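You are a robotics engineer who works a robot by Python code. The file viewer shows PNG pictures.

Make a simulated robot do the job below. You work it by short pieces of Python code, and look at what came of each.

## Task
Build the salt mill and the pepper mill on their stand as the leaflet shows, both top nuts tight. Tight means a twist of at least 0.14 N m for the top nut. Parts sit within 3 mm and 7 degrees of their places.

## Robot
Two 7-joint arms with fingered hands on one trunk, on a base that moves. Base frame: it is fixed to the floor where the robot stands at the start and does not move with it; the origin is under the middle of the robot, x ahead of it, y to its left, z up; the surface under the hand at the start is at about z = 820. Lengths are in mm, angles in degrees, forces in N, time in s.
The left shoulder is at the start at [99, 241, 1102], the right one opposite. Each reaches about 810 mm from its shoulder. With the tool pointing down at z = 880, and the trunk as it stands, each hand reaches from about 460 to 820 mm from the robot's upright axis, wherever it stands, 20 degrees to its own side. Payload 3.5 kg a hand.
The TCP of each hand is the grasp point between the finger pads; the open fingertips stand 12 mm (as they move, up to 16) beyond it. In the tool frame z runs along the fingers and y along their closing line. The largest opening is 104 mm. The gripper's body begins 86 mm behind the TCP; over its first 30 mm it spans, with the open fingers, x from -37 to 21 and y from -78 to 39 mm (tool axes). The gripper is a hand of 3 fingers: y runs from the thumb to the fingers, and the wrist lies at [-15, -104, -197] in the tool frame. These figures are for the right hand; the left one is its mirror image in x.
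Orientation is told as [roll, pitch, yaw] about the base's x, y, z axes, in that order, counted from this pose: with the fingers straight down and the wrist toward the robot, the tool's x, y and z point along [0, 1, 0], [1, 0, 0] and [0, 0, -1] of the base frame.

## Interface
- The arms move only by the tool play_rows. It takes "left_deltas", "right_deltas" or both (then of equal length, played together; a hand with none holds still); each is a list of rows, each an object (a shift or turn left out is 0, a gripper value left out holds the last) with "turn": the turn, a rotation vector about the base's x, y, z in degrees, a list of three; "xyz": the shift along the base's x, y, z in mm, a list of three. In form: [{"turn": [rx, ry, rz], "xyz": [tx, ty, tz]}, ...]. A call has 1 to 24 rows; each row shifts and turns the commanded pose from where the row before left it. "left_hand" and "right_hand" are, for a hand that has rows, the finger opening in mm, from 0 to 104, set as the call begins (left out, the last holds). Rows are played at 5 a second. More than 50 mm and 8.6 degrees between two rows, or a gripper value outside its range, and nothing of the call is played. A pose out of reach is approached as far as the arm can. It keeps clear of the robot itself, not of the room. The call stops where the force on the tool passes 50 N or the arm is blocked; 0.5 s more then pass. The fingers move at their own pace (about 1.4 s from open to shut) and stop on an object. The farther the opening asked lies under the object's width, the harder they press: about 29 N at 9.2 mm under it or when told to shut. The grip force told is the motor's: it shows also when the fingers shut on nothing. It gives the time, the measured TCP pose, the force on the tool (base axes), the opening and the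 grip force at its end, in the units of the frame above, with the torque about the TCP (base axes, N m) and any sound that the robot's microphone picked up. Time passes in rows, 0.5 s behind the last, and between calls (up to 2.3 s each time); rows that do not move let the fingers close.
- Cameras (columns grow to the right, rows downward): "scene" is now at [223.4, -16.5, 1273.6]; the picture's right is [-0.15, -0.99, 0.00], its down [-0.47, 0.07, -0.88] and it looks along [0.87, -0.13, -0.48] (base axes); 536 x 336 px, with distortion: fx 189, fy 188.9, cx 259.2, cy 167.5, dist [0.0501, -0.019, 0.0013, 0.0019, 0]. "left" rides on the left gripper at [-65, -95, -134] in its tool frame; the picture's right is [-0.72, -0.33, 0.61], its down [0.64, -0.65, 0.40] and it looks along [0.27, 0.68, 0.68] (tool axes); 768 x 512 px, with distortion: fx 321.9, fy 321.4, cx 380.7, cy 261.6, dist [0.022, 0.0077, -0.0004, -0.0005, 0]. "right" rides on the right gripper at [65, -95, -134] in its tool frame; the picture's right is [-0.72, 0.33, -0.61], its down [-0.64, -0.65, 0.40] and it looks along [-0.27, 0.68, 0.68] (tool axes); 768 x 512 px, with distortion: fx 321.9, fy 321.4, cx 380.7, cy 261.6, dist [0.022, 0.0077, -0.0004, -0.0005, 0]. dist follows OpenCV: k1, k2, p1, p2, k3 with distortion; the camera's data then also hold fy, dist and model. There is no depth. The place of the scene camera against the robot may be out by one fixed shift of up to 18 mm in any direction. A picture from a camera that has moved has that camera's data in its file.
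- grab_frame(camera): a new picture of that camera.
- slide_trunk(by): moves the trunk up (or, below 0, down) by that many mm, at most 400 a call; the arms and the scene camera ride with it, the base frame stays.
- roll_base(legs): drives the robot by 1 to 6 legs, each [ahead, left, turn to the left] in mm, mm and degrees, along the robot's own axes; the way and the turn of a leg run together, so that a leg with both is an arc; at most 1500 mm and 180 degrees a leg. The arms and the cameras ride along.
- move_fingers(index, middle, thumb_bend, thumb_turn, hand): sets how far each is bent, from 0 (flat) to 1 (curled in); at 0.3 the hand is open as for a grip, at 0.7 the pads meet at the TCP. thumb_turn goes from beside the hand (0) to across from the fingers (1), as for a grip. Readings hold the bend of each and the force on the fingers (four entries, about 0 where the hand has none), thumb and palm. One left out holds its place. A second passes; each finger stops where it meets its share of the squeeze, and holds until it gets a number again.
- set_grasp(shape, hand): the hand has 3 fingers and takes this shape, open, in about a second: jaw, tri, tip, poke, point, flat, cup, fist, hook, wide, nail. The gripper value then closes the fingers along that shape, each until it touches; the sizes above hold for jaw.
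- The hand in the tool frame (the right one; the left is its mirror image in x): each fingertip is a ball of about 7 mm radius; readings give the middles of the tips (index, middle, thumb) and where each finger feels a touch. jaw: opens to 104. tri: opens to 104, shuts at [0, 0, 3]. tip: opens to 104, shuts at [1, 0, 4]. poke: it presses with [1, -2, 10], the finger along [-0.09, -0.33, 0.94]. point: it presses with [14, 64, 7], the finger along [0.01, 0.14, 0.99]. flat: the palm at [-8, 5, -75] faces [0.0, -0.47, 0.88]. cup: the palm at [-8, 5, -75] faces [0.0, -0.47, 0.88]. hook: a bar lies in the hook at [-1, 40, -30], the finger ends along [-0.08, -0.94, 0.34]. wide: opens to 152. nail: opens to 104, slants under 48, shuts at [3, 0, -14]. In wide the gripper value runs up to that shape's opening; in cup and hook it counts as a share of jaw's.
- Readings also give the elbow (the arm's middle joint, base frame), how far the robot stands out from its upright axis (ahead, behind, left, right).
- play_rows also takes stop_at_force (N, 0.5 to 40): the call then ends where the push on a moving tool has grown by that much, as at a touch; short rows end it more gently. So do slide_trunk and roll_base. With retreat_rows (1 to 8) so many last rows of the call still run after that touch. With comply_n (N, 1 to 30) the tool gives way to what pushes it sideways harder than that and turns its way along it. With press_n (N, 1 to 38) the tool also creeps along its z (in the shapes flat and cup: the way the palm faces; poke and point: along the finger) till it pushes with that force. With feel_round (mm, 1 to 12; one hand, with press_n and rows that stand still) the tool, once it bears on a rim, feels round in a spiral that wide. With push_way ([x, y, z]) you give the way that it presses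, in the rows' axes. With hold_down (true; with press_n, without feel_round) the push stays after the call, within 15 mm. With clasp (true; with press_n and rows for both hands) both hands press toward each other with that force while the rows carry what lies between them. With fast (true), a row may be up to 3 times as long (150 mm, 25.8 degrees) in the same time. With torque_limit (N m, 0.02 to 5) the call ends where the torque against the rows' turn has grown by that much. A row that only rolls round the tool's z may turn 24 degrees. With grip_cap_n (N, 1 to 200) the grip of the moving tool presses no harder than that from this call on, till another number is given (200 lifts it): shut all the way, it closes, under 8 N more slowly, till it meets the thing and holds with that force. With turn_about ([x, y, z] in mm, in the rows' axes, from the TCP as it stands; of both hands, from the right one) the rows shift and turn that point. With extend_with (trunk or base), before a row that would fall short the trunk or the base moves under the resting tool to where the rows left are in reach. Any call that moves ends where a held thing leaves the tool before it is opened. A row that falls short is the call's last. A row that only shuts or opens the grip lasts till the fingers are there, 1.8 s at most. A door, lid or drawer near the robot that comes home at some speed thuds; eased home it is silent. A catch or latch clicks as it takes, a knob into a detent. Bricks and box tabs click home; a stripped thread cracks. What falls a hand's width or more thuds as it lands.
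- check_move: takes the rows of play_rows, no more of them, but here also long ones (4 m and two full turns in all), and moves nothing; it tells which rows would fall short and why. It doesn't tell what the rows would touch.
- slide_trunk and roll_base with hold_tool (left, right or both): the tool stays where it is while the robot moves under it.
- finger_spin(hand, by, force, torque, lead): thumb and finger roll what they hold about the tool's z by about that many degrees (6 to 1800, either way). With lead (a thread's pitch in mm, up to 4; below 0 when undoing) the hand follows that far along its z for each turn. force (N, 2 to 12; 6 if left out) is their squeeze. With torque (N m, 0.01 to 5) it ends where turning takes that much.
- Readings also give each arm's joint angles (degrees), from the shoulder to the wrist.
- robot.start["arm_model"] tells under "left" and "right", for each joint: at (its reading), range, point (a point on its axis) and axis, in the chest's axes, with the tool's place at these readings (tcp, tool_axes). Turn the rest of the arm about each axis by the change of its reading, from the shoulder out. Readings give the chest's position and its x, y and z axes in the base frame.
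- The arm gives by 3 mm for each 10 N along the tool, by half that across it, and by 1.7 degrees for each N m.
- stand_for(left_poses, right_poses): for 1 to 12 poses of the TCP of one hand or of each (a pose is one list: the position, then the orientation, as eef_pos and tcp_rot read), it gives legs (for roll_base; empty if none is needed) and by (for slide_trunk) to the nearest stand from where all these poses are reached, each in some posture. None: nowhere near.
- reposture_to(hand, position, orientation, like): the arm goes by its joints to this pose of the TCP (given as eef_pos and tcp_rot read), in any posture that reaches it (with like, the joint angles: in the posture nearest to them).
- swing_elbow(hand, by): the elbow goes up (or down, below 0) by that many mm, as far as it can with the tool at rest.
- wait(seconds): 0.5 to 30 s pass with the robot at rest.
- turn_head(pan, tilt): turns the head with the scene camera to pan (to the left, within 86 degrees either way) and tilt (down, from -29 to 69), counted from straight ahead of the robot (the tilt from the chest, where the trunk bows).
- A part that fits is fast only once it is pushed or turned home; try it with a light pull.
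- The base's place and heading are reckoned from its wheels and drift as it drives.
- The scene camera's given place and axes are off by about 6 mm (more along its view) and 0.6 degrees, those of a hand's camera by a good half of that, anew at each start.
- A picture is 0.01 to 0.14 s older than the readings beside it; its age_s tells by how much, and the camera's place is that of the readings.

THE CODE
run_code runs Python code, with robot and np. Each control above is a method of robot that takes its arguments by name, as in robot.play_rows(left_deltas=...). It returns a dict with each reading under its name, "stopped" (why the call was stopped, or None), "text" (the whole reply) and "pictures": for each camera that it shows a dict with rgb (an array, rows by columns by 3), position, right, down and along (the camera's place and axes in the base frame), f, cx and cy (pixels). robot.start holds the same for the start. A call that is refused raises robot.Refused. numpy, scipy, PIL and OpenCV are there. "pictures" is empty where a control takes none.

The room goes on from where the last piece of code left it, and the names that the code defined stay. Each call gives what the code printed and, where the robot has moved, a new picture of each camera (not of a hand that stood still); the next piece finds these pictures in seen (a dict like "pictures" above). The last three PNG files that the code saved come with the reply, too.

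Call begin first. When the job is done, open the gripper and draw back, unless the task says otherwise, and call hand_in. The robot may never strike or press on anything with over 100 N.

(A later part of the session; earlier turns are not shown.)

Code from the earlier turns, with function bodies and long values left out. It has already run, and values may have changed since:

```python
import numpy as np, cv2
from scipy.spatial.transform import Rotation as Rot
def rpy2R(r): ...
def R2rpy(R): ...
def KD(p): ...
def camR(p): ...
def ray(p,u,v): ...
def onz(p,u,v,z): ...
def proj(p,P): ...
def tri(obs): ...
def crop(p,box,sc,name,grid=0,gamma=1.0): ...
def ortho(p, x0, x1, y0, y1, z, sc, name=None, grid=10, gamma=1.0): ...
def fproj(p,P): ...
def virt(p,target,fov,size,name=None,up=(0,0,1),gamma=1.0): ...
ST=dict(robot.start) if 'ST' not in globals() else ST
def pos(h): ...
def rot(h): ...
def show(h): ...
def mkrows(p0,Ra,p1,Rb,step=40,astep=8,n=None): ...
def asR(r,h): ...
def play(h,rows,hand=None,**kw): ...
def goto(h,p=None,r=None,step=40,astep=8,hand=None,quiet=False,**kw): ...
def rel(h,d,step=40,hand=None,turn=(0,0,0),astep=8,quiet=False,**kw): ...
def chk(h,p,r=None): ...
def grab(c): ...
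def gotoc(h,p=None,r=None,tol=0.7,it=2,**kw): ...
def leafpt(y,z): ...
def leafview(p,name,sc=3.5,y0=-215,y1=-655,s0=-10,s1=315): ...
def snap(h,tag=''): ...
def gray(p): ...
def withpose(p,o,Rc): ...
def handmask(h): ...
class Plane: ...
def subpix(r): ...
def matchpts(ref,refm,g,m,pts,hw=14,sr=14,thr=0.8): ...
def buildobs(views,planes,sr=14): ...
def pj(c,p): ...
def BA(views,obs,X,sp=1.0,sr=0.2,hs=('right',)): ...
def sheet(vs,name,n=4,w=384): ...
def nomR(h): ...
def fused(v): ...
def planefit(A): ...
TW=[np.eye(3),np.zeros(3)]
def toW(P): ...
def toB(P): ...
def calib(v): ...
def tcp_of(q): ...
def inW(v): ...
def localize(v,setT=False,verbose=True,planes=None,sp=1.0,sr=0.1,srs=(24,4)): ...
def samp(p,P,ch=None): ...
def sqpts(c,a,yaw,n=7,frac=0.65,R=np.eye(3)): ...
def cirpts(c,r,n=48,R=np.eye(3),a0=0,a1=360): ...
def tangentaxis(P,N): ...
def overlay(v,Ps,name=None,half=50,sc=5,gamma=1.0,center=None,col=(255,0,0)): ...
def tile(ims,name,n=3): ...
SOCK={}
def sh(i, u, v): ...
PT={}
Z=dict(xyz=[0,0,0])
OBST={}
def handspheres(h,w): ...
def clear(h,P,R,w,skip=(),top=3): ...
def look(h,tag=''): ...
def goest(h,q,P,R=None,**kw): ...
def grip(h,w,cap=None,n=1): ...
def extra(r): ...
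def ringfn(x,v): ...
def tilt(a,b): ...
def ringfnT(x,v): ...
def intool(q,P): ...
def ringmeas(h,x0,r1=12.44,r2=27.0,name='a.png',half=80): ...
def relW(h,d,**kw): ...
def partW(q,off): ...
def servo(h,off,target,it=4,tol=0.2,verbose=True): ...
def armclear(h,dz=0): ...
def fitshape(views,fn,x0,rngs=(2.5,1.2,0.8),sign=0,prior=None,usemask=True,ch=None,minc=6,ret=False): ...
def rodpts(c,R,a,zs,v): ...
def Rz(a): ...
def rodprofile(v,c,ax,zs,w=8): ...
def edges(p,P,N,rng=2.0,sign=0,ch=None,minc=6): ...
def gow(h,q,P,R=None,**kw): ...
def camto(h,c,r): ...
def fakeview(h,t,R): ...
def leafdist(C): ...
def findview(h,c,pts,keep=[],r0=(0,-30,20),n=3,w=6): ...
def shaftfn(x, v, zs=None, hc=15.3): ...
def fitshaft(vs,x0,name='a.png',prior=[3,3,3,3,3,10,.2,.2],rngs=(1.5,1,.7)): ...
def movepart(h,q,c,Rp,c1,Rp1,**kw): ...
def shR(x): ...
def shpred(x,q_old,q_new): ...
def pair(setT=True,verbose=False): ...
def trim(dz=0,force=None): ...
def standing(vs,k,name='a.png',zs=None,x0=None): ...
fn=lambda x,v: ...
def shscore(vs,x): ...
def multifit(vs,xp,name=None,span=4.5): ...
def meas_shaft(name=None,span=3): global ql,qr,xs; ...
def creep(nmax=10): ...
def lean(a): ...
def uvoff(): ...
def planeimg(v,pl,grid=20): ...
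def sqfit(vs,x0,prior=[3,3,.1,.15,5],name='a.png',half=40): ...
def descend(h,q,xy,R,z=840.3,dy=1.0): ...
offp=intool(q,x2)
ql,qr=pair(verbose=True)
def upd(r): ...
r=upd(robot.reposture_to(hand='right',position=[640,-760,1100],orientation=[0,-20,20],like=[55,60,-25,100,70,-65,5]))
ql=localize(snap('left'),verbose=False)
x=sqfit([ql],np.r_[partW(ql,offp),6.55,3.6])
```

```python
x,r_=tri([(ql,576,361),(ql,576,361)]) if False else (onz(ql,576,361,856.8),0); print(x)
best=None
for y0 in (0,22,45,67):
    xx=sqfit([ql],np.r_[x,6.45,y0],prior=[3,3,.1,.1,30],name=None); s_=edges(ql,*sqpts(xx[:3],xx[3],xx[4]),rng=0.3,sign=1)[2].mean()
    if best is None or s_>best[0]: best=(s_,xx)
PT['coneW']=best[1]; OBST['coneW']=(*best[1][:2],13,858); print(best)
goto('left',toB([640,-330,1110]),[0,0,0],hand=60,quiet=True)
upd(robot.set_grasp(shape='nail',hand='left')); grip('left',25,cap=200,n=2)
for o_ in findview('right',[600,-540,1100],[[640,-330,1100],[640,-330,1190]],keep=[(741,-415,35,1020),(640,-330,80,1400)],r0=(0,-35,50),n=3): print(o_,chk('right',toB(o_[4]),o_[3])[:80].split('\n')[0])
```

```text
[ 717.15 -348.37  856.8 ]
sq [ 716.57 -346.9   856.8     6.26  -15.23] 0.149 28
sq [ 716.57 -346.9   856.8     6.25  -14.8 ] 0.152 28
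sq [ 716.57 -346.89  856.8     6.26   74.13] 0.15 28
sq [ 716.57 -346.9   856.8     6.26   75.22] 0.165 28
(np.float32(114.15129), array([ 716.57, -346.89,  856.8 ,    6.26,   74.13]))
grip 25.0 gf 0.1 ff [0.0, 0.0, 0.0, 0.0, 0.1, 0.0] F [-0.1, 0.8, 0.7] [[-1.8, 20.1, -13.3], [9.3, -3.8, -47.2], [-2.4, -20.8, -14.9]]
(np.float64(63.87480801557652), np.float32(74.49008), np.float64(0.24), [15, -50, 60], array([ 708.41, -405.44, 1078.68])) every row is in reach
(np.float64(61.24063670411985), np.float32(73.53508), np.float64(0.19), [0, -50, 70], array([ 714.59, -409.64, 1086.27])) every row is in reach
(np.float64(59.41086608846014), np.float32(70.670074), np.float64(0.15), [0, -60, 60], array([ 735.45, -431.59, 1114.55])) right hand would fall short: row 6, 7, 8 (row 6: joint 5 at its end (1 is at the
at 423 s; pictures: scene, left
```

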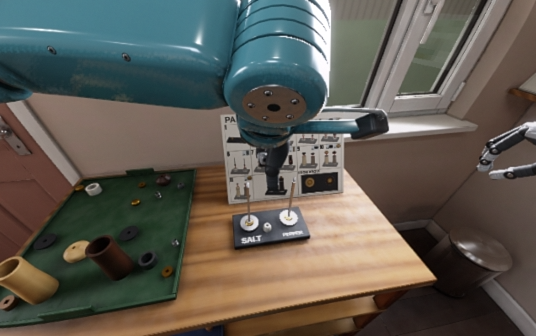

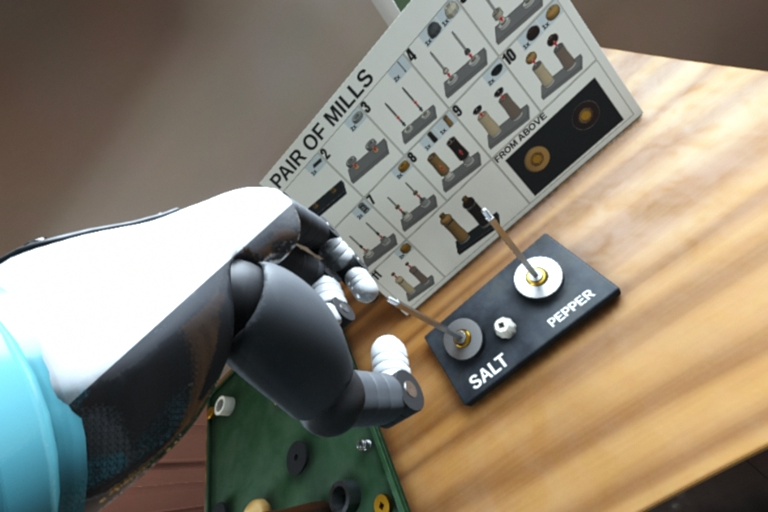

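```python
goto('left',toB([660,-320,1110]),[0,0,-35],quiet=True)
print(chk('right',toB([690,-460,1085]),[0,-40,40])[:150])
goto('right',toB([690,-460,1085]),[0,-40,40],step=30)
ql,qr=pair(); p0,Rt=tcp_of(ql); print(Rt.T@(qr['position']-p0))
planeimg(qr,Plane(p0,Rt[:,1],-Rt[:,2],-70,70,-20,100,7),10).save('a.png')
```

```text
every row is in reach
right fingertips at the last pose, as now bent (base frame): [[694.0, -449.0, 1088.0], [705.0, -462.0, 1088.0], [688.0, -465.0, 
right t 426.8 pos [694.7, -461.1, 1085.4] rot [0.1, -40.1, 40.1] F [-0.1, -1.0, 0.3] T [0.02, 0.0, 0.01] w 3.2 gf 0.1 J [56.2, 77.9, -49.4, 134.6, 48.4, -22.4, 36.4]
[-230.89    7.37  -17.76]
at 427 s; pictures: scene, right, left, a.png
```

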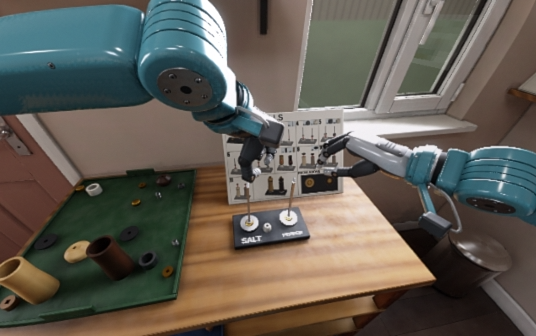

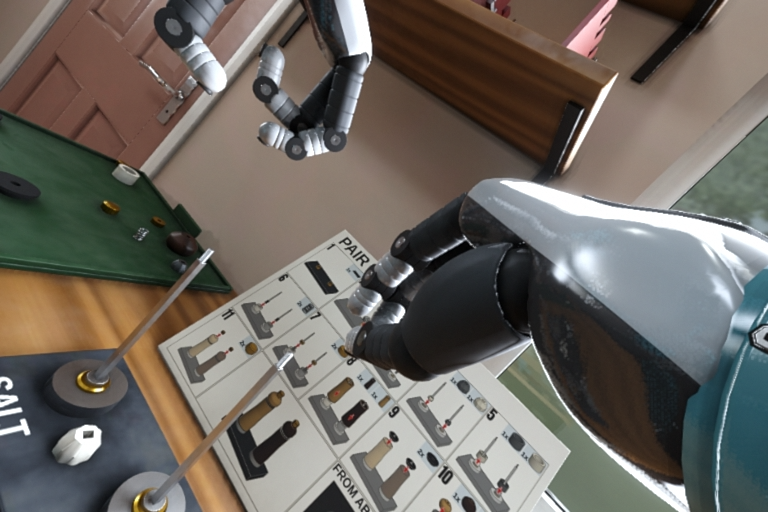

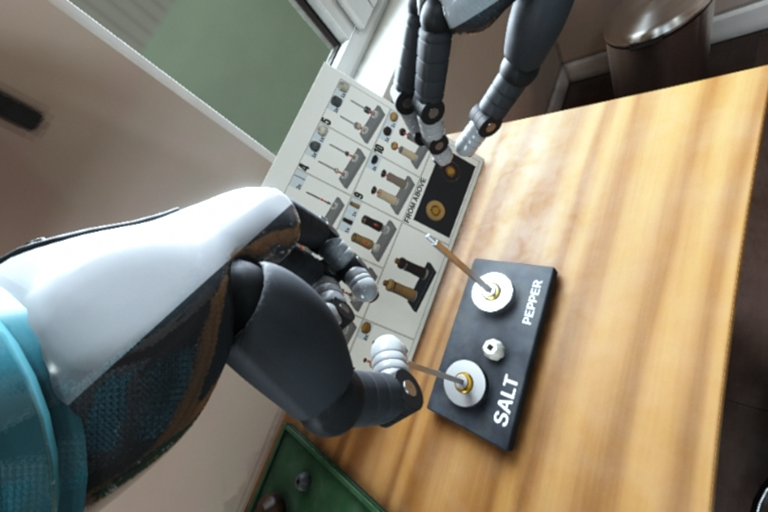

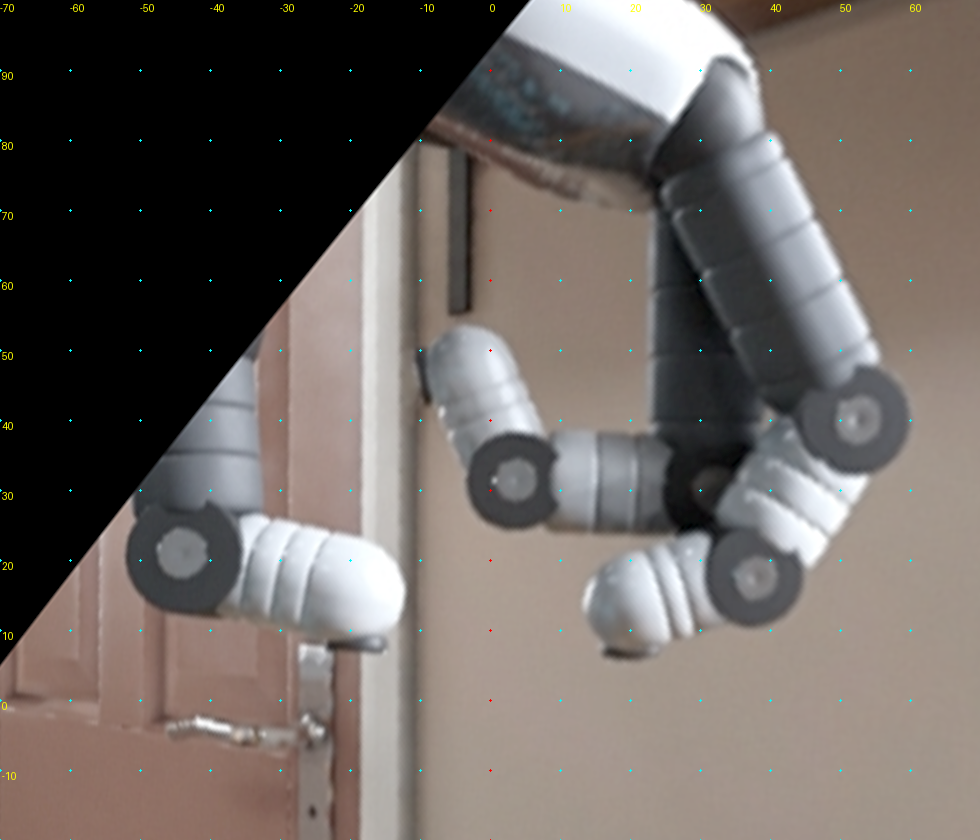

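```python
def handspheres(h,w):
    S=[]; y=w/2+7
    if ST[h+'_shape']=='nail':
        S+=[(2.7,y,-14,7.5),(2.7,y+18,-18,8.5),(2.7,y+32,-40,9.5),(2.7,y+22,-60,10),(2.7,33,-80,12),(-9,-4,-47,8),(-9,4,-31,9),(-9,30,-31,9),(-9,30,-60,10)]
        S+=[(2.7,-y,-15,7.5),(2.7,-y-24,-21,9.5),(2.7,-y-24,-40,11),(0,-45,-60,16),(0,-35,-80,22)]
    else:
        for x in (-9,8.7):
            S+=[(x,y,3.5,7.5),(x,y+14,-8,8.5),(x,y+18,-20,8.5),(x,y+23,-33,9.5),(x,(y+23+36)/2,-58,10),(x,33,-80,12)]
        S+=[(0,-y,3,7.5),(0,-y-5,-6,8),(0,-y-10,-15,9),(0,-y-14,-45,12),(0,-32,-75,22)]
    for yy in (-55,-20,15): S+=[(-8,yy,-105,30)]
    S+=[(-12,-65,-140,42),(-15,-104,-197,55),(65,-95,-140,28),(35,-85,-150,20)]
    S=np.array(S,float)
    if h=='left': S[:,0]*=-1
    return S
goto('right',toB([680,-520,1100]),[0,-15,10],quiet=True)
upd(robot.set_grasp(shape='tri',hand='left')); grip('left',4)
for c in ([560,-110,1050],[600,-70,1050]):
  for o_ in findview('left',c,[[734,-295,870],[734,-295,1000],[734,-295,1060],[717,-347,850]],keep=[(630,-247,60,1400),(734,-295,90,1200)],r0=(0,-35,-30),n=2): print(c,o_,chk('left',toB(o_[4]),o_[3])[:80].split('\n')[0])
```

```text
grip 30.4 gf 9.1 ff [0.1, 0.0, 0.1, 0.0, 0.0, 0.1] F [-0.2, -1.4, 0.1] [[-7.2, 47.9, 5.8], [9.0, 8.8, 3.6], [-0.5, -8.8, 2.6]]
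[560, -110, 1050] (np.float64(81.20491502812526), np.float32(81.175095), np.float64(0.91), [0, -40, -40], array([ 723.59, -160.7 , 1006.65])) every row is in reach
[560, -110, 1050] (np.float64(81.20491502812526), np.float32(84.0401), np.float64(0.9), [0, -30, -40], array([ 715.98, -154.32,  979.89])) every row is in reach
[600, -70, 1050] (np.float64(79.32292826653257), np.float32(113.64516), np.float64(0.83), [-15, -40, -40], array([ 745.92, -154.34,  997.02])) every row is in reach
[600, -70, 1050] (np.float64(79.32292826653257), np.float32(76.400085), np.float64(0.88), [-15, -30, -40], array([ 736.94, -146.8 ,  969.  ])) every row is in reach
at 438 s; pictures: scene, right, left
```

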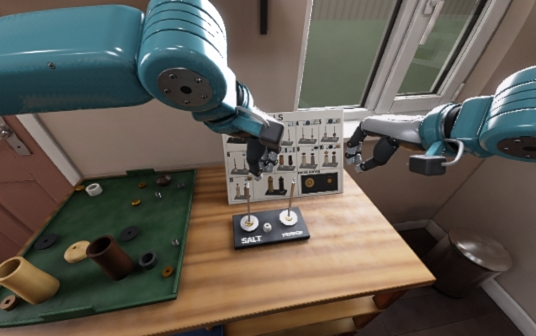

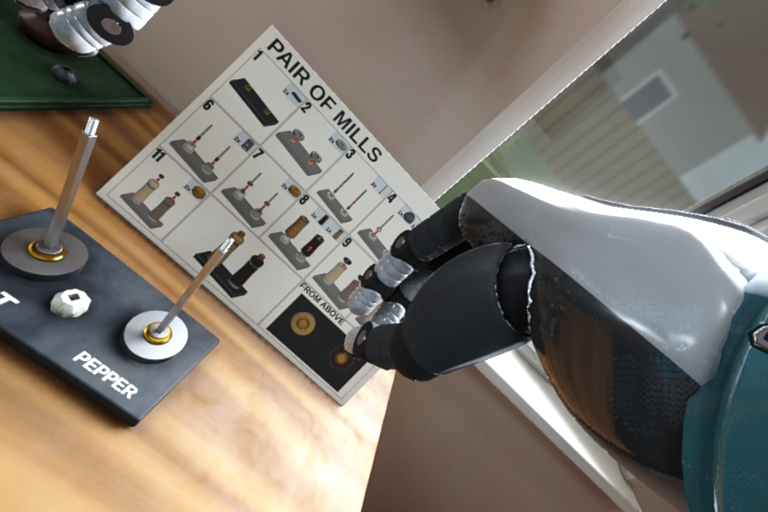

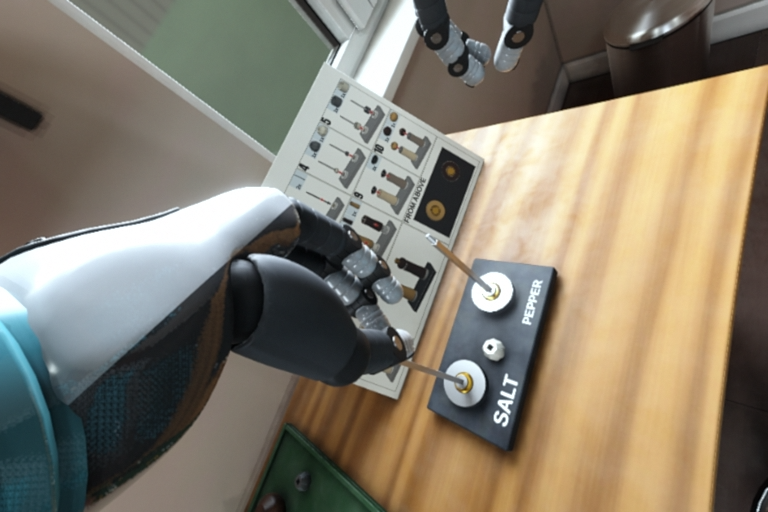

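```python
grip('left',80,n=2); grip('left',6,n=2)
goto('left',toB([690,-150,1080]),[0,-30,-40],quiet=True)
goto('left',toB([724,-150,1007]),[0,-40,-40]); print(armclear('left'))
upd(robot.set_grasp(shape='nail',hand='right')); grip('right',37,n=3)
Rp=rpy2R([0,0,-9.6]); cw=PT['coneW']
Pp=np.r_[cw[:2],834.2]-2.7*Rp[:,0]; print(clear('right',Pp,Rp,37,skip=('coneW',),top=4))
goto('right',toB(Pp+[0,0,230]),Rp); q=localize(snap('right'),setT=True,verbose=False)
gow('right',q,Pp+[0,0,60],Rp,step=20,stop_at_force=3); show('right')
ql,qr=pair(setT=False); cw=sqfit([ql,qr],cw,prior=[2,2,.3,.15,5]); print(tcp_of(qr)[0]-Pp)
```

```text
grip 81.7 gf 0.1 ff [0.1, 0.0, 0.0, 0.0, 0.0, 0.0] F [-0.9, 0.6, 1.3] [[-9.0, 45.4, 3.5], [8.5, 46.6, 4.0], [0.1, -48.0, 3.4]]
grip 5.4 gf 0.1 ff [0.1, 0.0, 0.0, 0.1, 0.1, 0.0] F [-0.5, 0.5, 0.6] [[-7.9, 9.7, 3.4], [8.1, 10.3, 4.5], [-0.1, -10.6, 4.0]]
left t 444.1 pos [726.6, -152.3, 1006.6] rot [0.1, -39.7, -40.2] F [0.3, 0.6, 0.3] T [0.0, 0.02, 0.01] w 5.2 gf 0.1 J [68.8, 65.0, -78.1, 126.5, 6.0, -22.7, 69.0]
([(107, 'bodyD'), (149, 'bodyL')], array([ 422.39,  223.85, 1123.88]))
grip 37.0 gf 0.0 ff [0.0, 0.0, 0.0, 0.0, 0.0, 0.0] F [0.0, -0.2, 0.1] [[2.4, 25.7, -14.0], [-8.5, -4.6, -47.2], [1.7, -25.9, -15.0]]
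[(17.2, 'ringP', 7), (21.5, 'shP', 16), (21.7, 'ringS', 0), (29.6, 'shS', 16)]
right t 448.6 pos [715.5, -348.6, 1066.8] rot [-0.4, 0.3, -9.6] F [-0.1, 0.9, 0.9] T [0.02, -0.03, 0.03] w 36.8 gf 0.0 J [98.3, 22.9, -75.6, 110.0, 57.4, -105.3, 87.1]
right t 456.3 pos [718.3, -352.9, 893.4] rot [0.3, -0.2, -9.4] F [-0.4, -0.1, -0.6] T [-0.02, 0.04, 0.01] w 36.8 gf 0.0 J [83.2, 25.1, -92.2, 109.1, 37.4, -89.2, 95.2]
sq [ 716.6  -346.89  856.61    6.19   74.97] 0.084 56
[-0.02 -1.67 60.96]
at 457 s; pictures: scene, right, left, a.png
```

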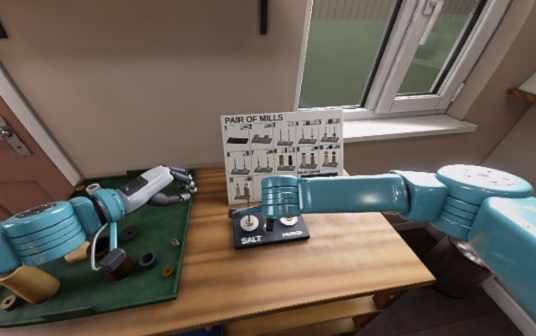

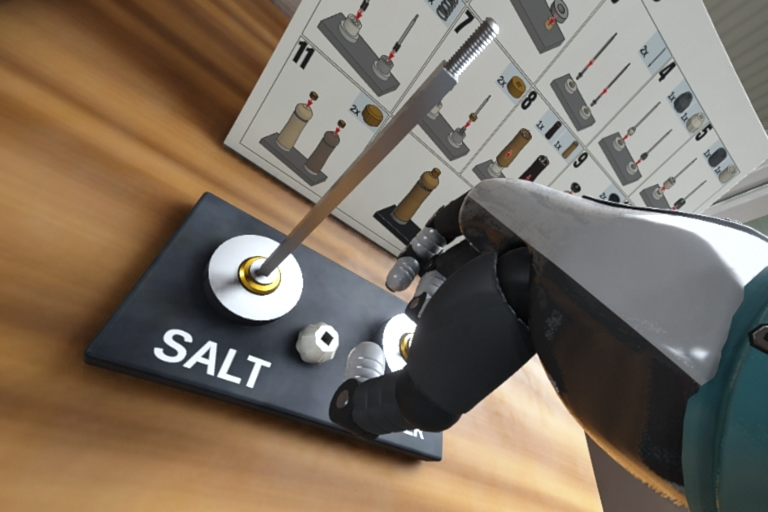

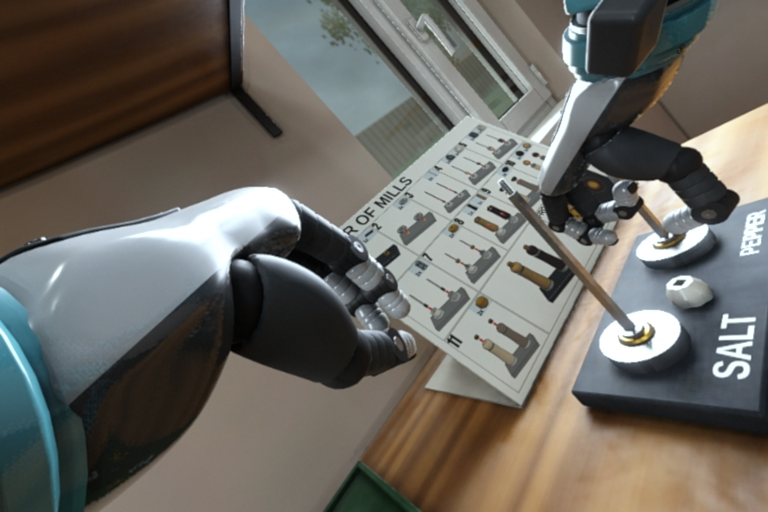

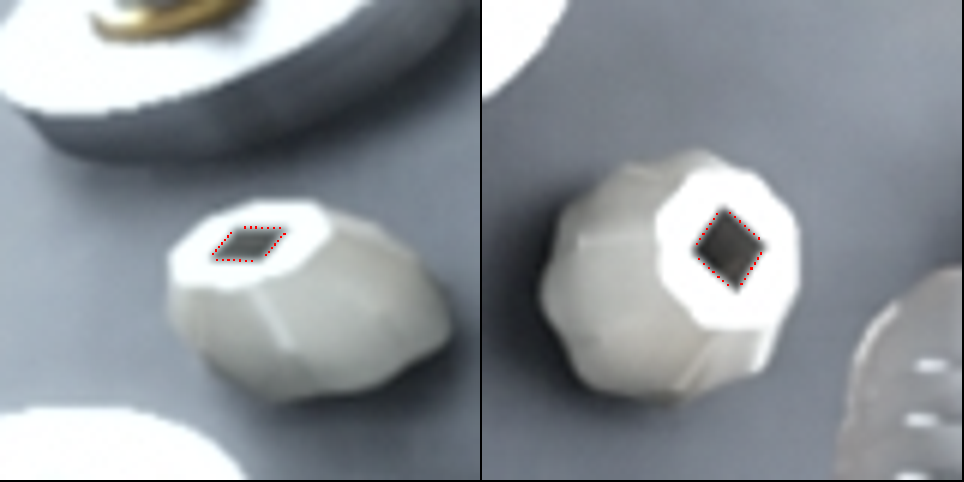

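```python
Pp=np.r_[cw[:2],834.2]-2.2*Rp[:,0]
gow('right',qr,Pp+[0,0,20],Rp,step=8,stop_at_force=3); q=localize(snap('right'),verbose=False); print(tcp_of(q)[0]-Pp)
gow('right',q,Pp+[0,0,4],Rp,step=4,stop_at_force=3); q=localize(snap('right'),verbose=False); e=Pp-tcp_of(q)[0]; print(-e)
if abs(e@Rp[:,0])>0.7: relW('right',[e[0],e[1],0],quiet=True); q=localize(snap('right'),verbose=False); print(tcp_of(q)[0]-Pp)
r=upd(robot.play_rows(right_deltas=[Z]*5,press_n=3)); show('right'); print(extra(r))
q=localize(snap('right'),verbose=False); print(tcp_of(q)[0]-Pp)
```

```text
[ 1.25  0.41 18.91]
[ 0.57 -0.99  5.24]
[-0.39  0.17  4.24]
right t 463.5 pos [718.7, -349.9, 832.4] rot [-0.4, 0.0, -9.6] F [-1.0, -0.5, 3.8] T [0.02, -0.05, -0.02] w 37.0 gf 0.1 J [76.6, 23.1, -95.4, 102.8, 30.3, -84.4, 96.4]
['left_mean force: [-0.06, -0.03, 0.05]', 'right_mean force: [-0.05, -0.28, 0.86]', 'right_touch: [[4.8, 21.0, -6.8], -, [1.3, -25.9, -7.0]]', "right joints allow a turn about the tool's z of: [120.0, -70.0]"]
[ 0.11  0.21 -1.13]
at 464 s; pictures: scene, right
```

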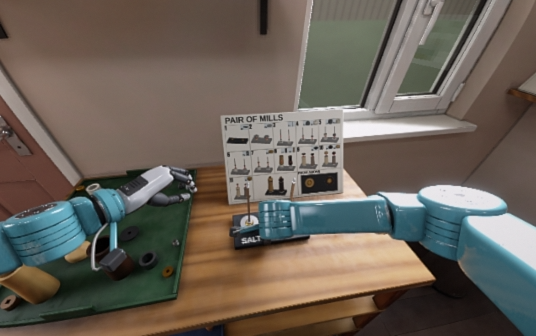

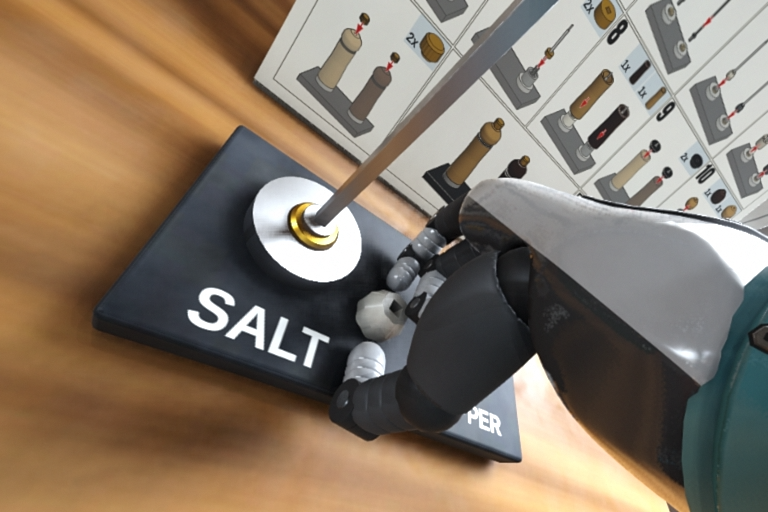

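```python
r=upd(robot.play_rows(right_deltas=[Z]*3,right_hand=0,grip_cap_n=5,press_n=3)); show('right'); print(extra(r),ST['right_finger forces'],ST['right_fingertips'])
r=rel('right',[0,0,10],step=5); print(extra(r),ST['right_finger forces'],ST['right_fingertips'])
ql,qr=pair(setT=False); a=qr
r=upd(robot.wait(seconds=5)); print(extra(r),ST['right_finger forces'],ST['right_fingertips'],ST['right_grip_width'])
ql2,qr2=pair(setT=False); c=partW(qr,[2.2,0,-15])
tile([virt(v,c,f_,(500,500),gamma=0.8)['rgb'] for v,f_ in ((ql,12),(qr,20),(ql2,12),(qr2,20))],'b.png',2)
```

```text
right t 465.1 pos [718.2, -349.7, 832.6] rot [-0.3, 0.1, -9.7] F [0.0, 0.4, 1.0] T [0.0, -0.01, 0.0] w 22.2 gf 5.3 J [76.6, 23.1, -95.4, 102.9, 30.4, -84.5, 96.4]
['left_mean force: [0.04, 0.08, -0.18]', 'right_mean force: [0.94, -0.18, 2.39]', 'right_touch: [[3.1, 12.1, -12.2], -, [2.4, -12.8, -14.4]]', "right joints allow a turn about the tool's z of: [120.0, -70.0]"] [1.9, 0.0, 0.0, 0.1, 1.3, 0.0] [[3.6, 17.2, -14.0], [-8.5, -4.6, -47.2], [2.2, -20.2, -14.3]]
right t 466.0 pos [717.2, -349.5, 843.0] rot [-0.3, 0.1, -9.7] F [-0.5, 0.5, -0.6] T [0.0, -0.01, -0.04] w 18.5 gf 4.8 J [77.3, 23.5, -94.6, 104.1, 31.3, -85.6, 96.0]
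['right_touch: [[1.7, 12.0, -13.0], -, [2.6, -11.9, -13.9]]', "right joints allow a turn about the tool's z of: [130.0, -70.0]"] [5.2, 0.1, 0.1, 0.0, 5.1, 0.1] [[3.4, 16.7, -13.1], [-9.3, -3.5, -55.2], [1.4, -18.9, -15.0]]
['left_mean force: [0.09, 0.03, -0.16]', 'right_mean force: [-0.05, 0.05, -0.13]', 'right_touch: [[0.7, 11.6, -11.8], -, [2.9, -13.7, -13.8]]'] [6.1, 0.0, 0.0, 0.0, 6.0, 0.0] [[3.2, 16.2, -13.8], [-8.1, -3.0, -56.4], [2.8, -17.4, -14.7]] 19.7
at 472 s; pictures: scene, right, b.png
```

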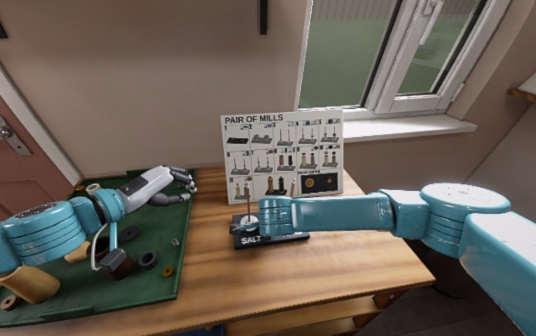

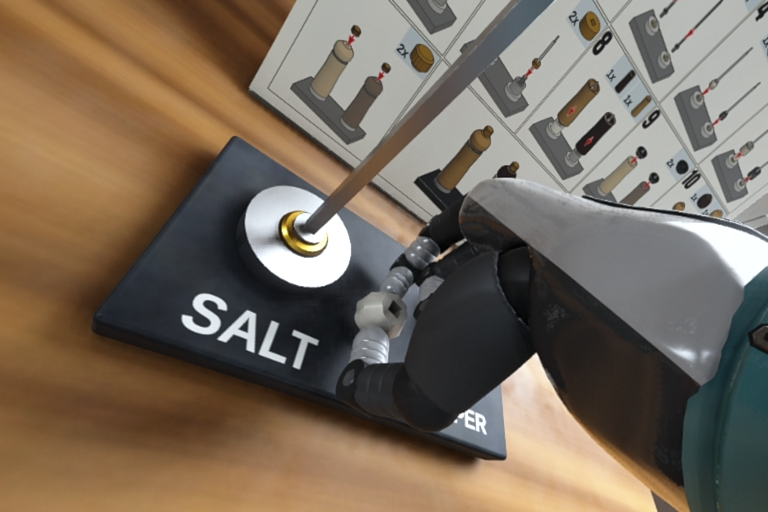

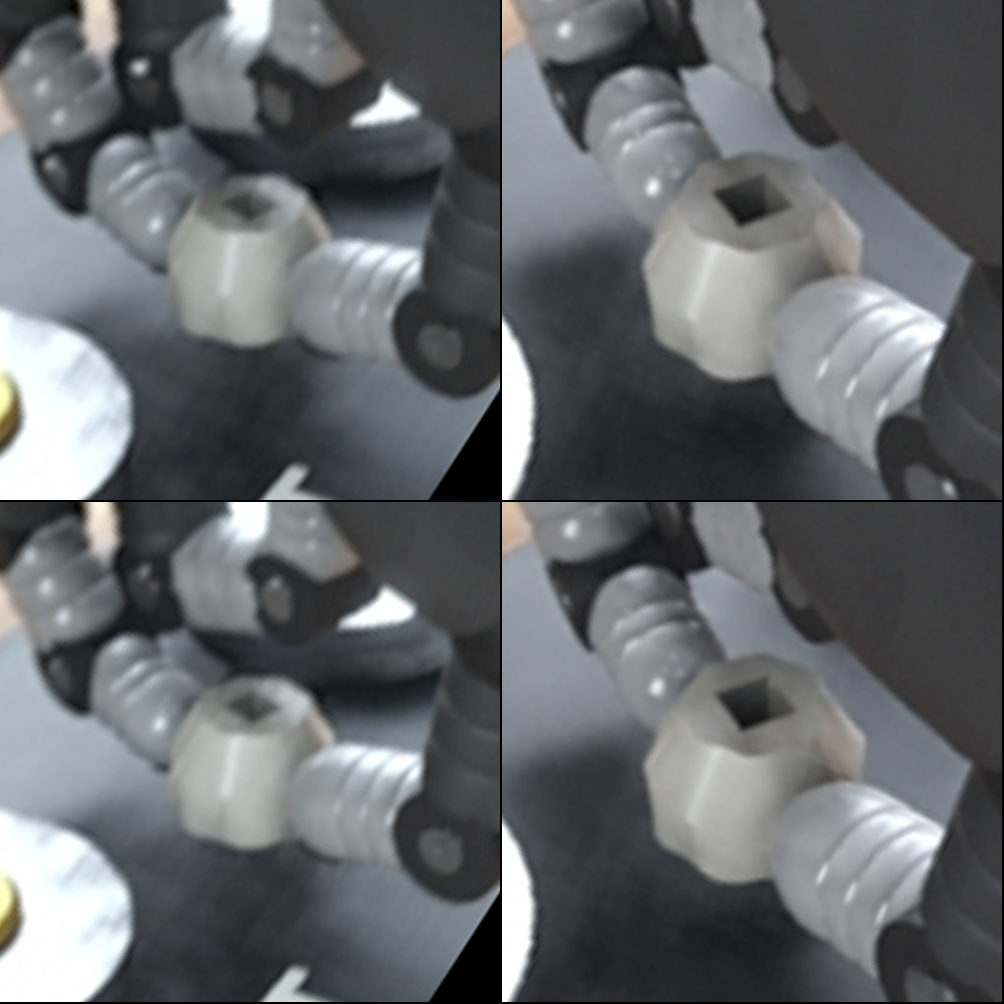

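```python
del OBST['coneW']
cw=sqfit([ql2,qr2],np.r_[partW(qr2,[2.2,0,-23]),6.3,75],prior=[2,2,2,.15,5],name=None); offp=intool(qr2,cw); print(offp)
rel('right',[0,0,185],step=20,quiet=True)
TOP={k:np.r_[SOCK[k][:2],1015.0] for k in SOCK}
yawrel=cw[4]-R2rpy(tcp_of(qr2)[1])[2]; ypl=(3.6-yawrel+45)%90-45; print(ypl)
Rq=rpy2R([0,0,ypl]); q=localize(snap('right'),setT=True,verbose=False)
gow('right',q,TOP['salt']+[0,0,16+8]-Rq@offp,Rq,step=15,astep=5)
ql,qr=pair(setT=False); cw=sqfit([ql,qr],np.r_[partW(qr,offp),6.3,3.6],prior=[2,2,2,.15,5],name=None); print(intool(qr,cw))
xs_,top=standing([ql,qr],'salt',name=None,zs=np.linspace(40,140,30))
c=TOP['salt']+[0,0,6]; tile([virt(v,c,f_,(600,700),gamma=0.8)['rgb'] for v,f_ in ((ql,14),(qr,20))],'b.png',2)
```

```text
sq [ 715.45 -347.32  865.65    6.42   75.62] 0.113 55
[  1.96  -0.31 -23.04]
8.165242205470065
sq [ 733.51 -297.36 1038.41    6.46    1.64] 0.037 33
[  1.91  -0.29 -23.02]
salt [ 734.39 -295.32    0.05   -0.04    1.89    5.59] 0.111 173 top [ 734.29 -295.45 1014.09]
at 477 s; pictures: scene, right, b.png
```

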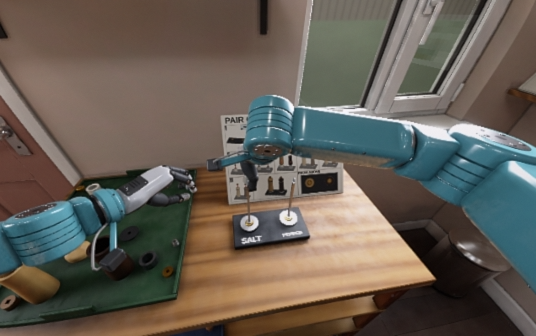

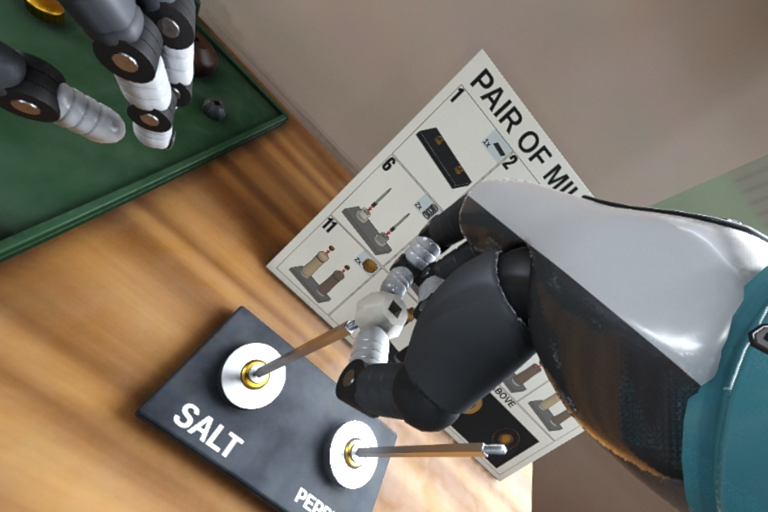

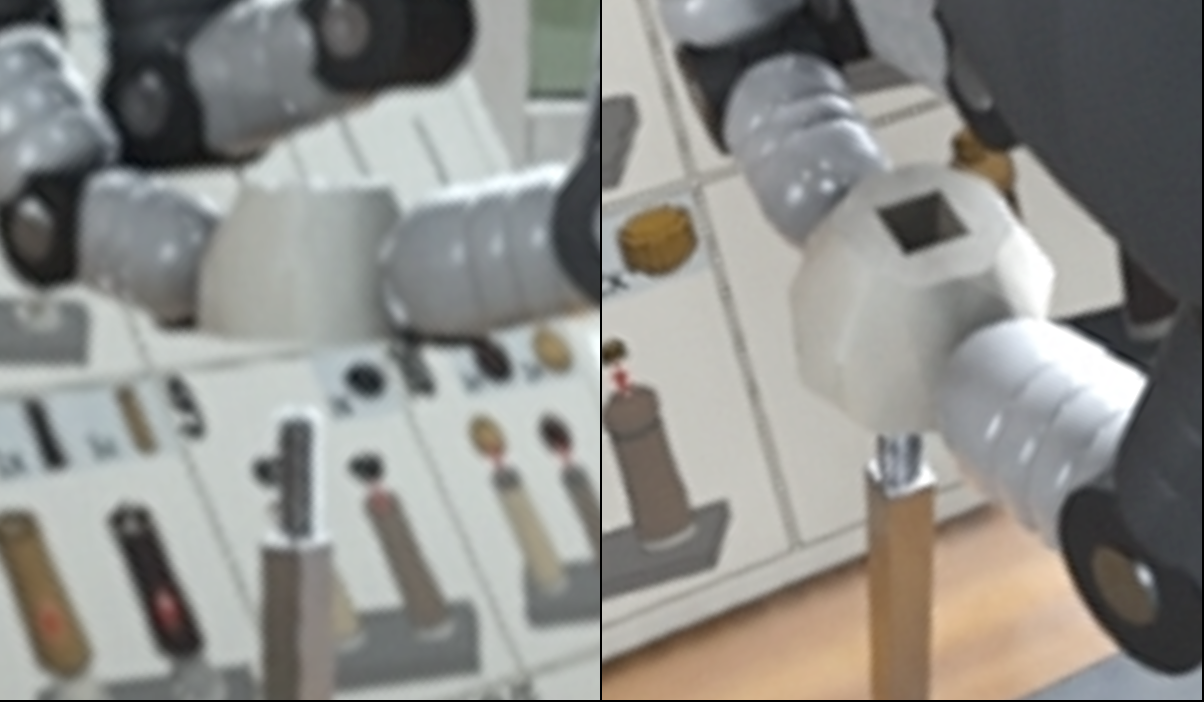

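```python
TOP['salt'][:2]=[734.2,-295.5]
def servo(h,off,target,it=5,tol=0.45,ztol=0.8,verbose=True):
    for i in range(it):
        q=localize(snap(h),setT=True,verbose=False,srs=(8,3)); e=np.array(target)-partW(q,off)
        if verbose: print('err',e,'rot',R2rpy(tcp_of(q)[1]),q['ok'])
        if max(abs(e[0]),abs(e[1]))<tol and abs(e[2])<ztol: break
        if i<it-1: relW(h,e*(1 if np.linalg.norm(e)>2 else 0.8),step=5,quiet=True)
    return q
def views2(c,name='b.png',fl=14,fr=20):
    global ql,qr
    ql,qr=pair(setT=False); tile([virt(v,c,f_,(600,700),gamma=0.8)['rgb'] for v,f_ in ((ql,fl),(qr,fr))],name,2)
q=servo('right',offp,TOP['salt']+[0,0,17.5])
r=rel('right',[0,0,-6],step=1,stop_at_force=2); print(extra(r))
views2(TOP['salt']); print(partW(qr,offp)-TOP['salt'])
```

```text
err [ 0.65  1.93 -5.98] rot [ 0.06 -0.27  8.09] True
err [-0.47  0.07  0.25] rot [ 0.06 -0.27  8.09] True
err [-0.14 -0.33  0.28] rot [ 0.06 -0.28  8.09] True
right t 481.2 pos [737.8, -297.1, 1004.4] rot [0.1, -0.2, 8.2] F [0.0, 0.0, 0.2] T [0.01, -0.03, 0.02] w 19.7 gf 5.0 J [92.4, 20.0, -81.7, 104.1, 50.6, -86.9, 73.5]
['right_touch: [[2.5, 11.3, -12.3], -, [3.0, -12.4, -13.9]]', "right joints allow a turn about the tool's z of: [110.0, -140.0]"]
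[ 0.47  0.88 11.64]
at 482 s; pictures: scene, right, b.png
```

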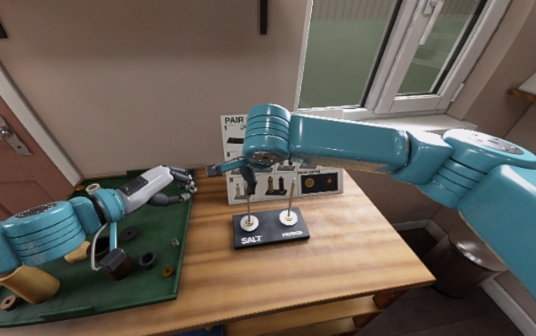

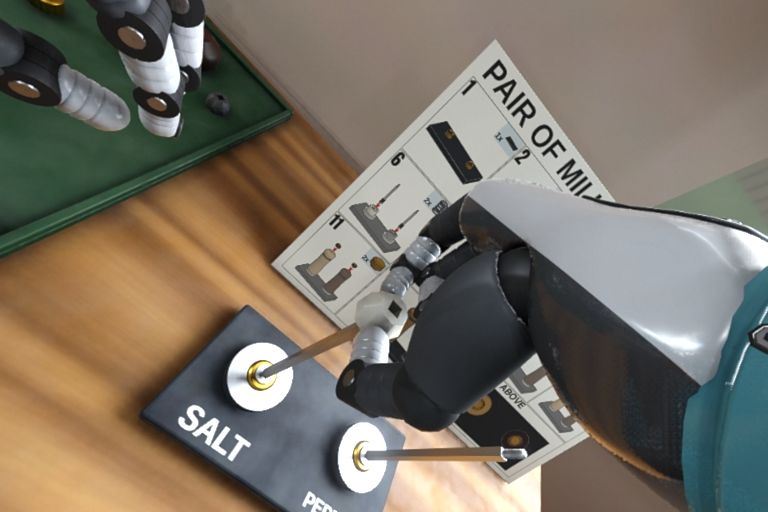

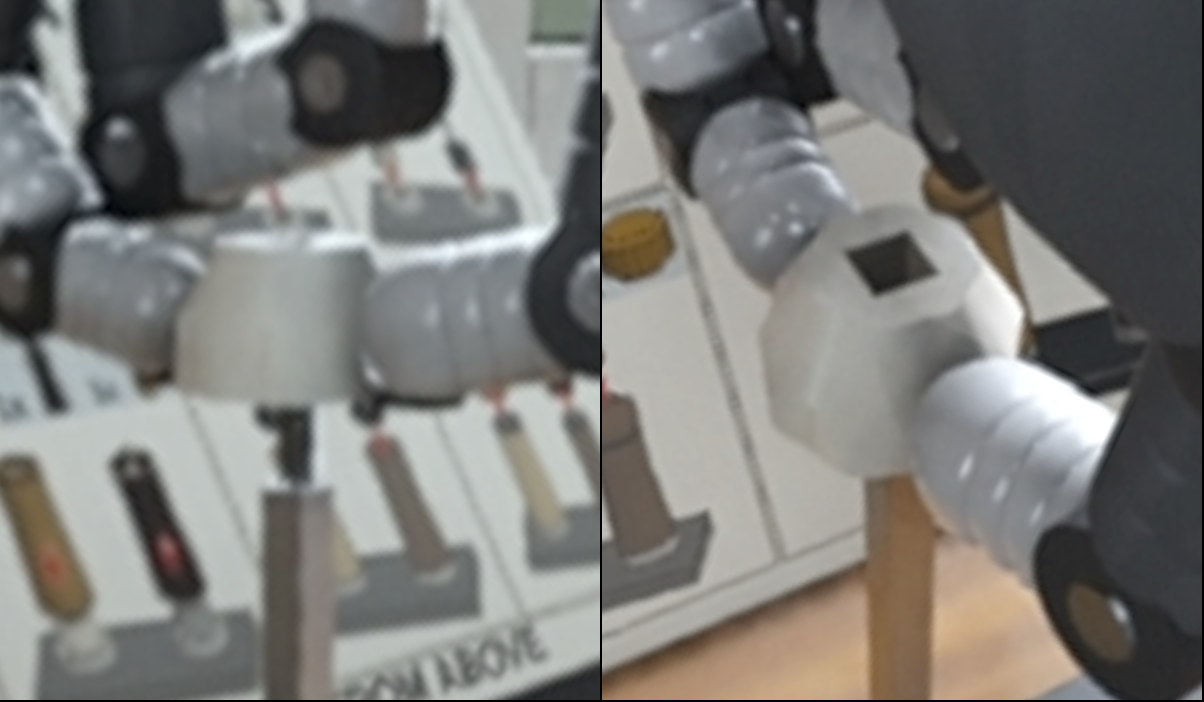

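```python
q=servo('right',offp,TOP['salt']+[0,0,3.5],tol=0.3)
r=rel('right',[0,0,-7],step=1,stop_at_force=2); print(extra(r))
views2(TOP['salt']-[0,0,10]); print(partW(qr,offp)-TOP['salt'])
```

```text
err [-0.5  -0.84 -8.19] rot [ 0.06 -0.28  8.08] True
err [-0.2   0.29 -0.18] rot [ 0.05 -0.3   8.08] True
right t 485.4 pos [736.1, -298.8, 988.9] rot [0.1, -0.2, 8.2] F [-0.3, 0.4, -0.2] T [-0.01, -0.03, 0.01] w 19.3 gf 5.3 J [90.7, 20.5, -82.6, 104.6, 48.7, -85.9, 74.0]
['right_touch: [[1.7, 10.9, -12.1], -, [3.0, -13.4, -15.0]]', "right joints allow a turn about the tool's z of: [120.0, -140.0]"]
[-0.25 -0.82 -3.71]
at 486 s; pictures: scene, right, b.png
```

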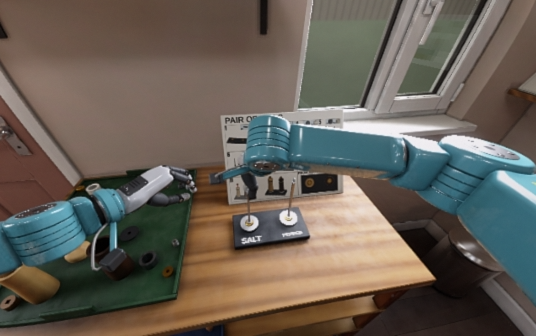

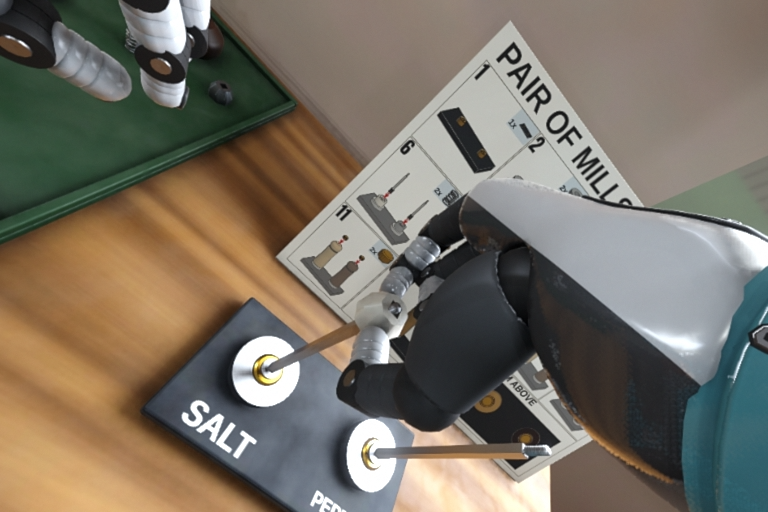

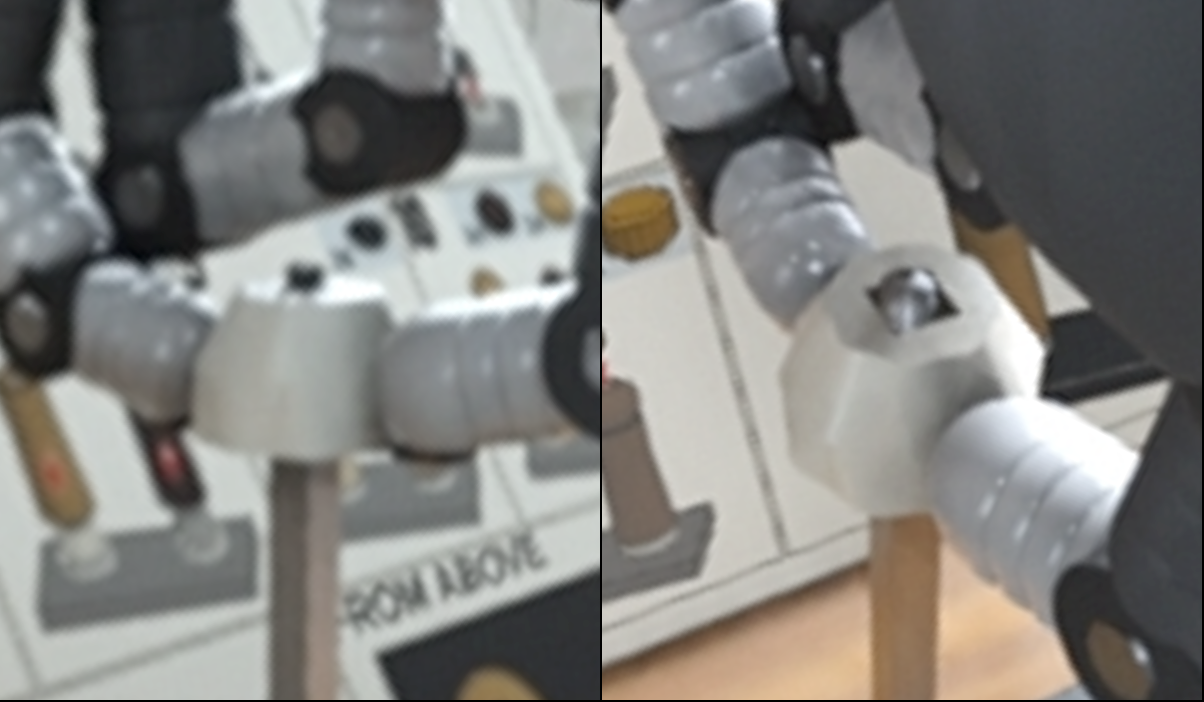

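```python
def lean_about(h,off,rv,dz=0,n=7,**kw):
    # rotate by rotvec rv (W axes, deg) about the tool point off
    q=localize(snap(h),setT=True,verbose=False); p0,Rt=tcp_of(q); c=p0+Rt@np.array(off); rows=[]; pp=p0
    for i in range(1,n+1):
        dR=Rot.from_rotvec(np.array(rv)*i/n,degrees=True).as_matrix(); p1=c+dR@(p0-c)+[0,0,dz*i/n]
        rows.append(dict(xyz=(TW[0].T@(p1-pp)).tolist(),turn=(TW[0].T@np.array(rv)/n).tolist())); pp=p1
    return play(h,rows,**kw)
pin=np.array([2.0,-0.3,-13.7])
relW('right',[0.2,0.6,-14],step=2,stop_at_force=2)
Rt=tcp_of(qr)[1]; Rl=Rot.from_rotvec(28*Rt[:,1],degrees=True).as_matrix()@Rt
for z in (985,940,900,880): 
    Pt=np.r_[TOP['salt'][:2],z]-Rl@pin; print(z,clear('right',Pt,Rl,20,top=4),chk('right',toB(Pt),Rl)[:60].split('\n')[0])
```

```text
right t 487.8 pos [738.6, -299.3, 974.5] rot [0.1, -0.2, 8.2] F [-0.3, 0.8, -0.8] T [-0.02, 0.0, 0.0] w 19.3 gf 5.1 J [89.2, 20.4, -83.5, 104.1, 47.0, -84.8, 74.3]
985 [(4.0, 'shS', 9), (47.8, 'shP', 15), (121.2, 'ringS', 0), (148.5, 'ringP', 6)] every row is in reach
940 [(4.0, 'shS', 9), (32.1, 'shP', 17), (76.2, 'ringS', 0), (111.0, 'ringP', 6)] every row is in reach
900 [(4.0, 'shS', 9), (26.3, 'shP', 17), (36.2, 'ringS', 0), (83.4, 'ringP', 6)] every row is in reach
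880 [(4.0, 'shS', 9), (16.2, 'ringS', 0), (26.3, 'shP', 17), (73.6, 'ringP', 6)] every row is in reach
at 488 s; pictures: scene, right
```

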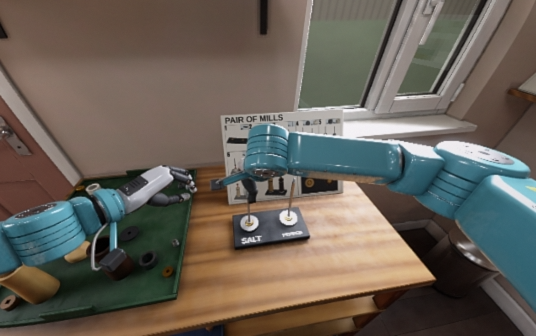

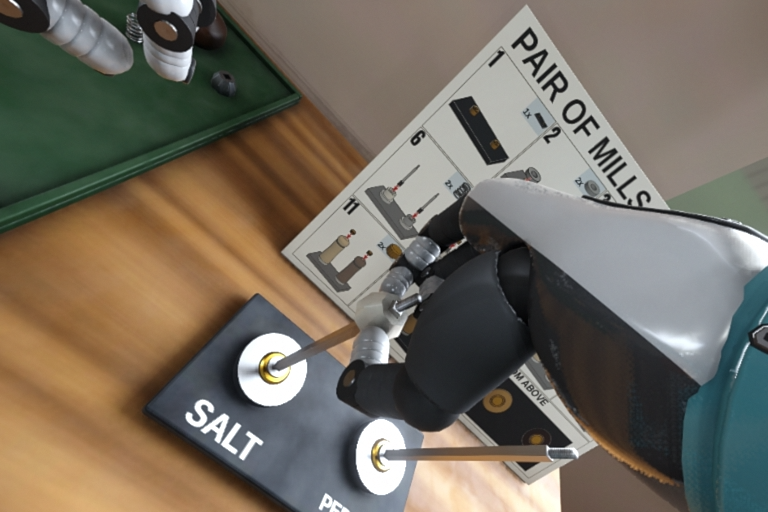

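```python
r=lean_about('right',pin,28*Rt[:,1],n=14,stop_at_force=3); show('right'); print(extra(r))
views2(TOP['salt']-[0,0,25],fl=25,fr=35); print(partW(qr,pin)-TOP['salt']); standing([ql,qr],'salt',name=None,zs=np.linspace(20,110,30));
```

```text
right t 491.5 pos [736.2, -290.5, 973.3] rot [28.1, -0.4, 8.6] F [0.5, 0.4, 0.2] T [0.0, 0.01, -0.01] w 19.1 gf 4.8 J [77.3, 33.5, -74.3, 109.1, 49.8, -60.6, 77.3]
['right_touch: [[1.0, 11.2, -11.0], -, [2.4, -12.8, -13.0]]', "right joints allow a turn about the tool's z of: [150.0, -40.0]"]
[ -0.55   1.02 -28.61]
salt [ 734.04 -295.48   -0.08   -0.35    1.04    5.52] 0.13 111 top [ 733.09 -295.26 1014.09]
at 492 s; pictures: scene, right, b.png
```

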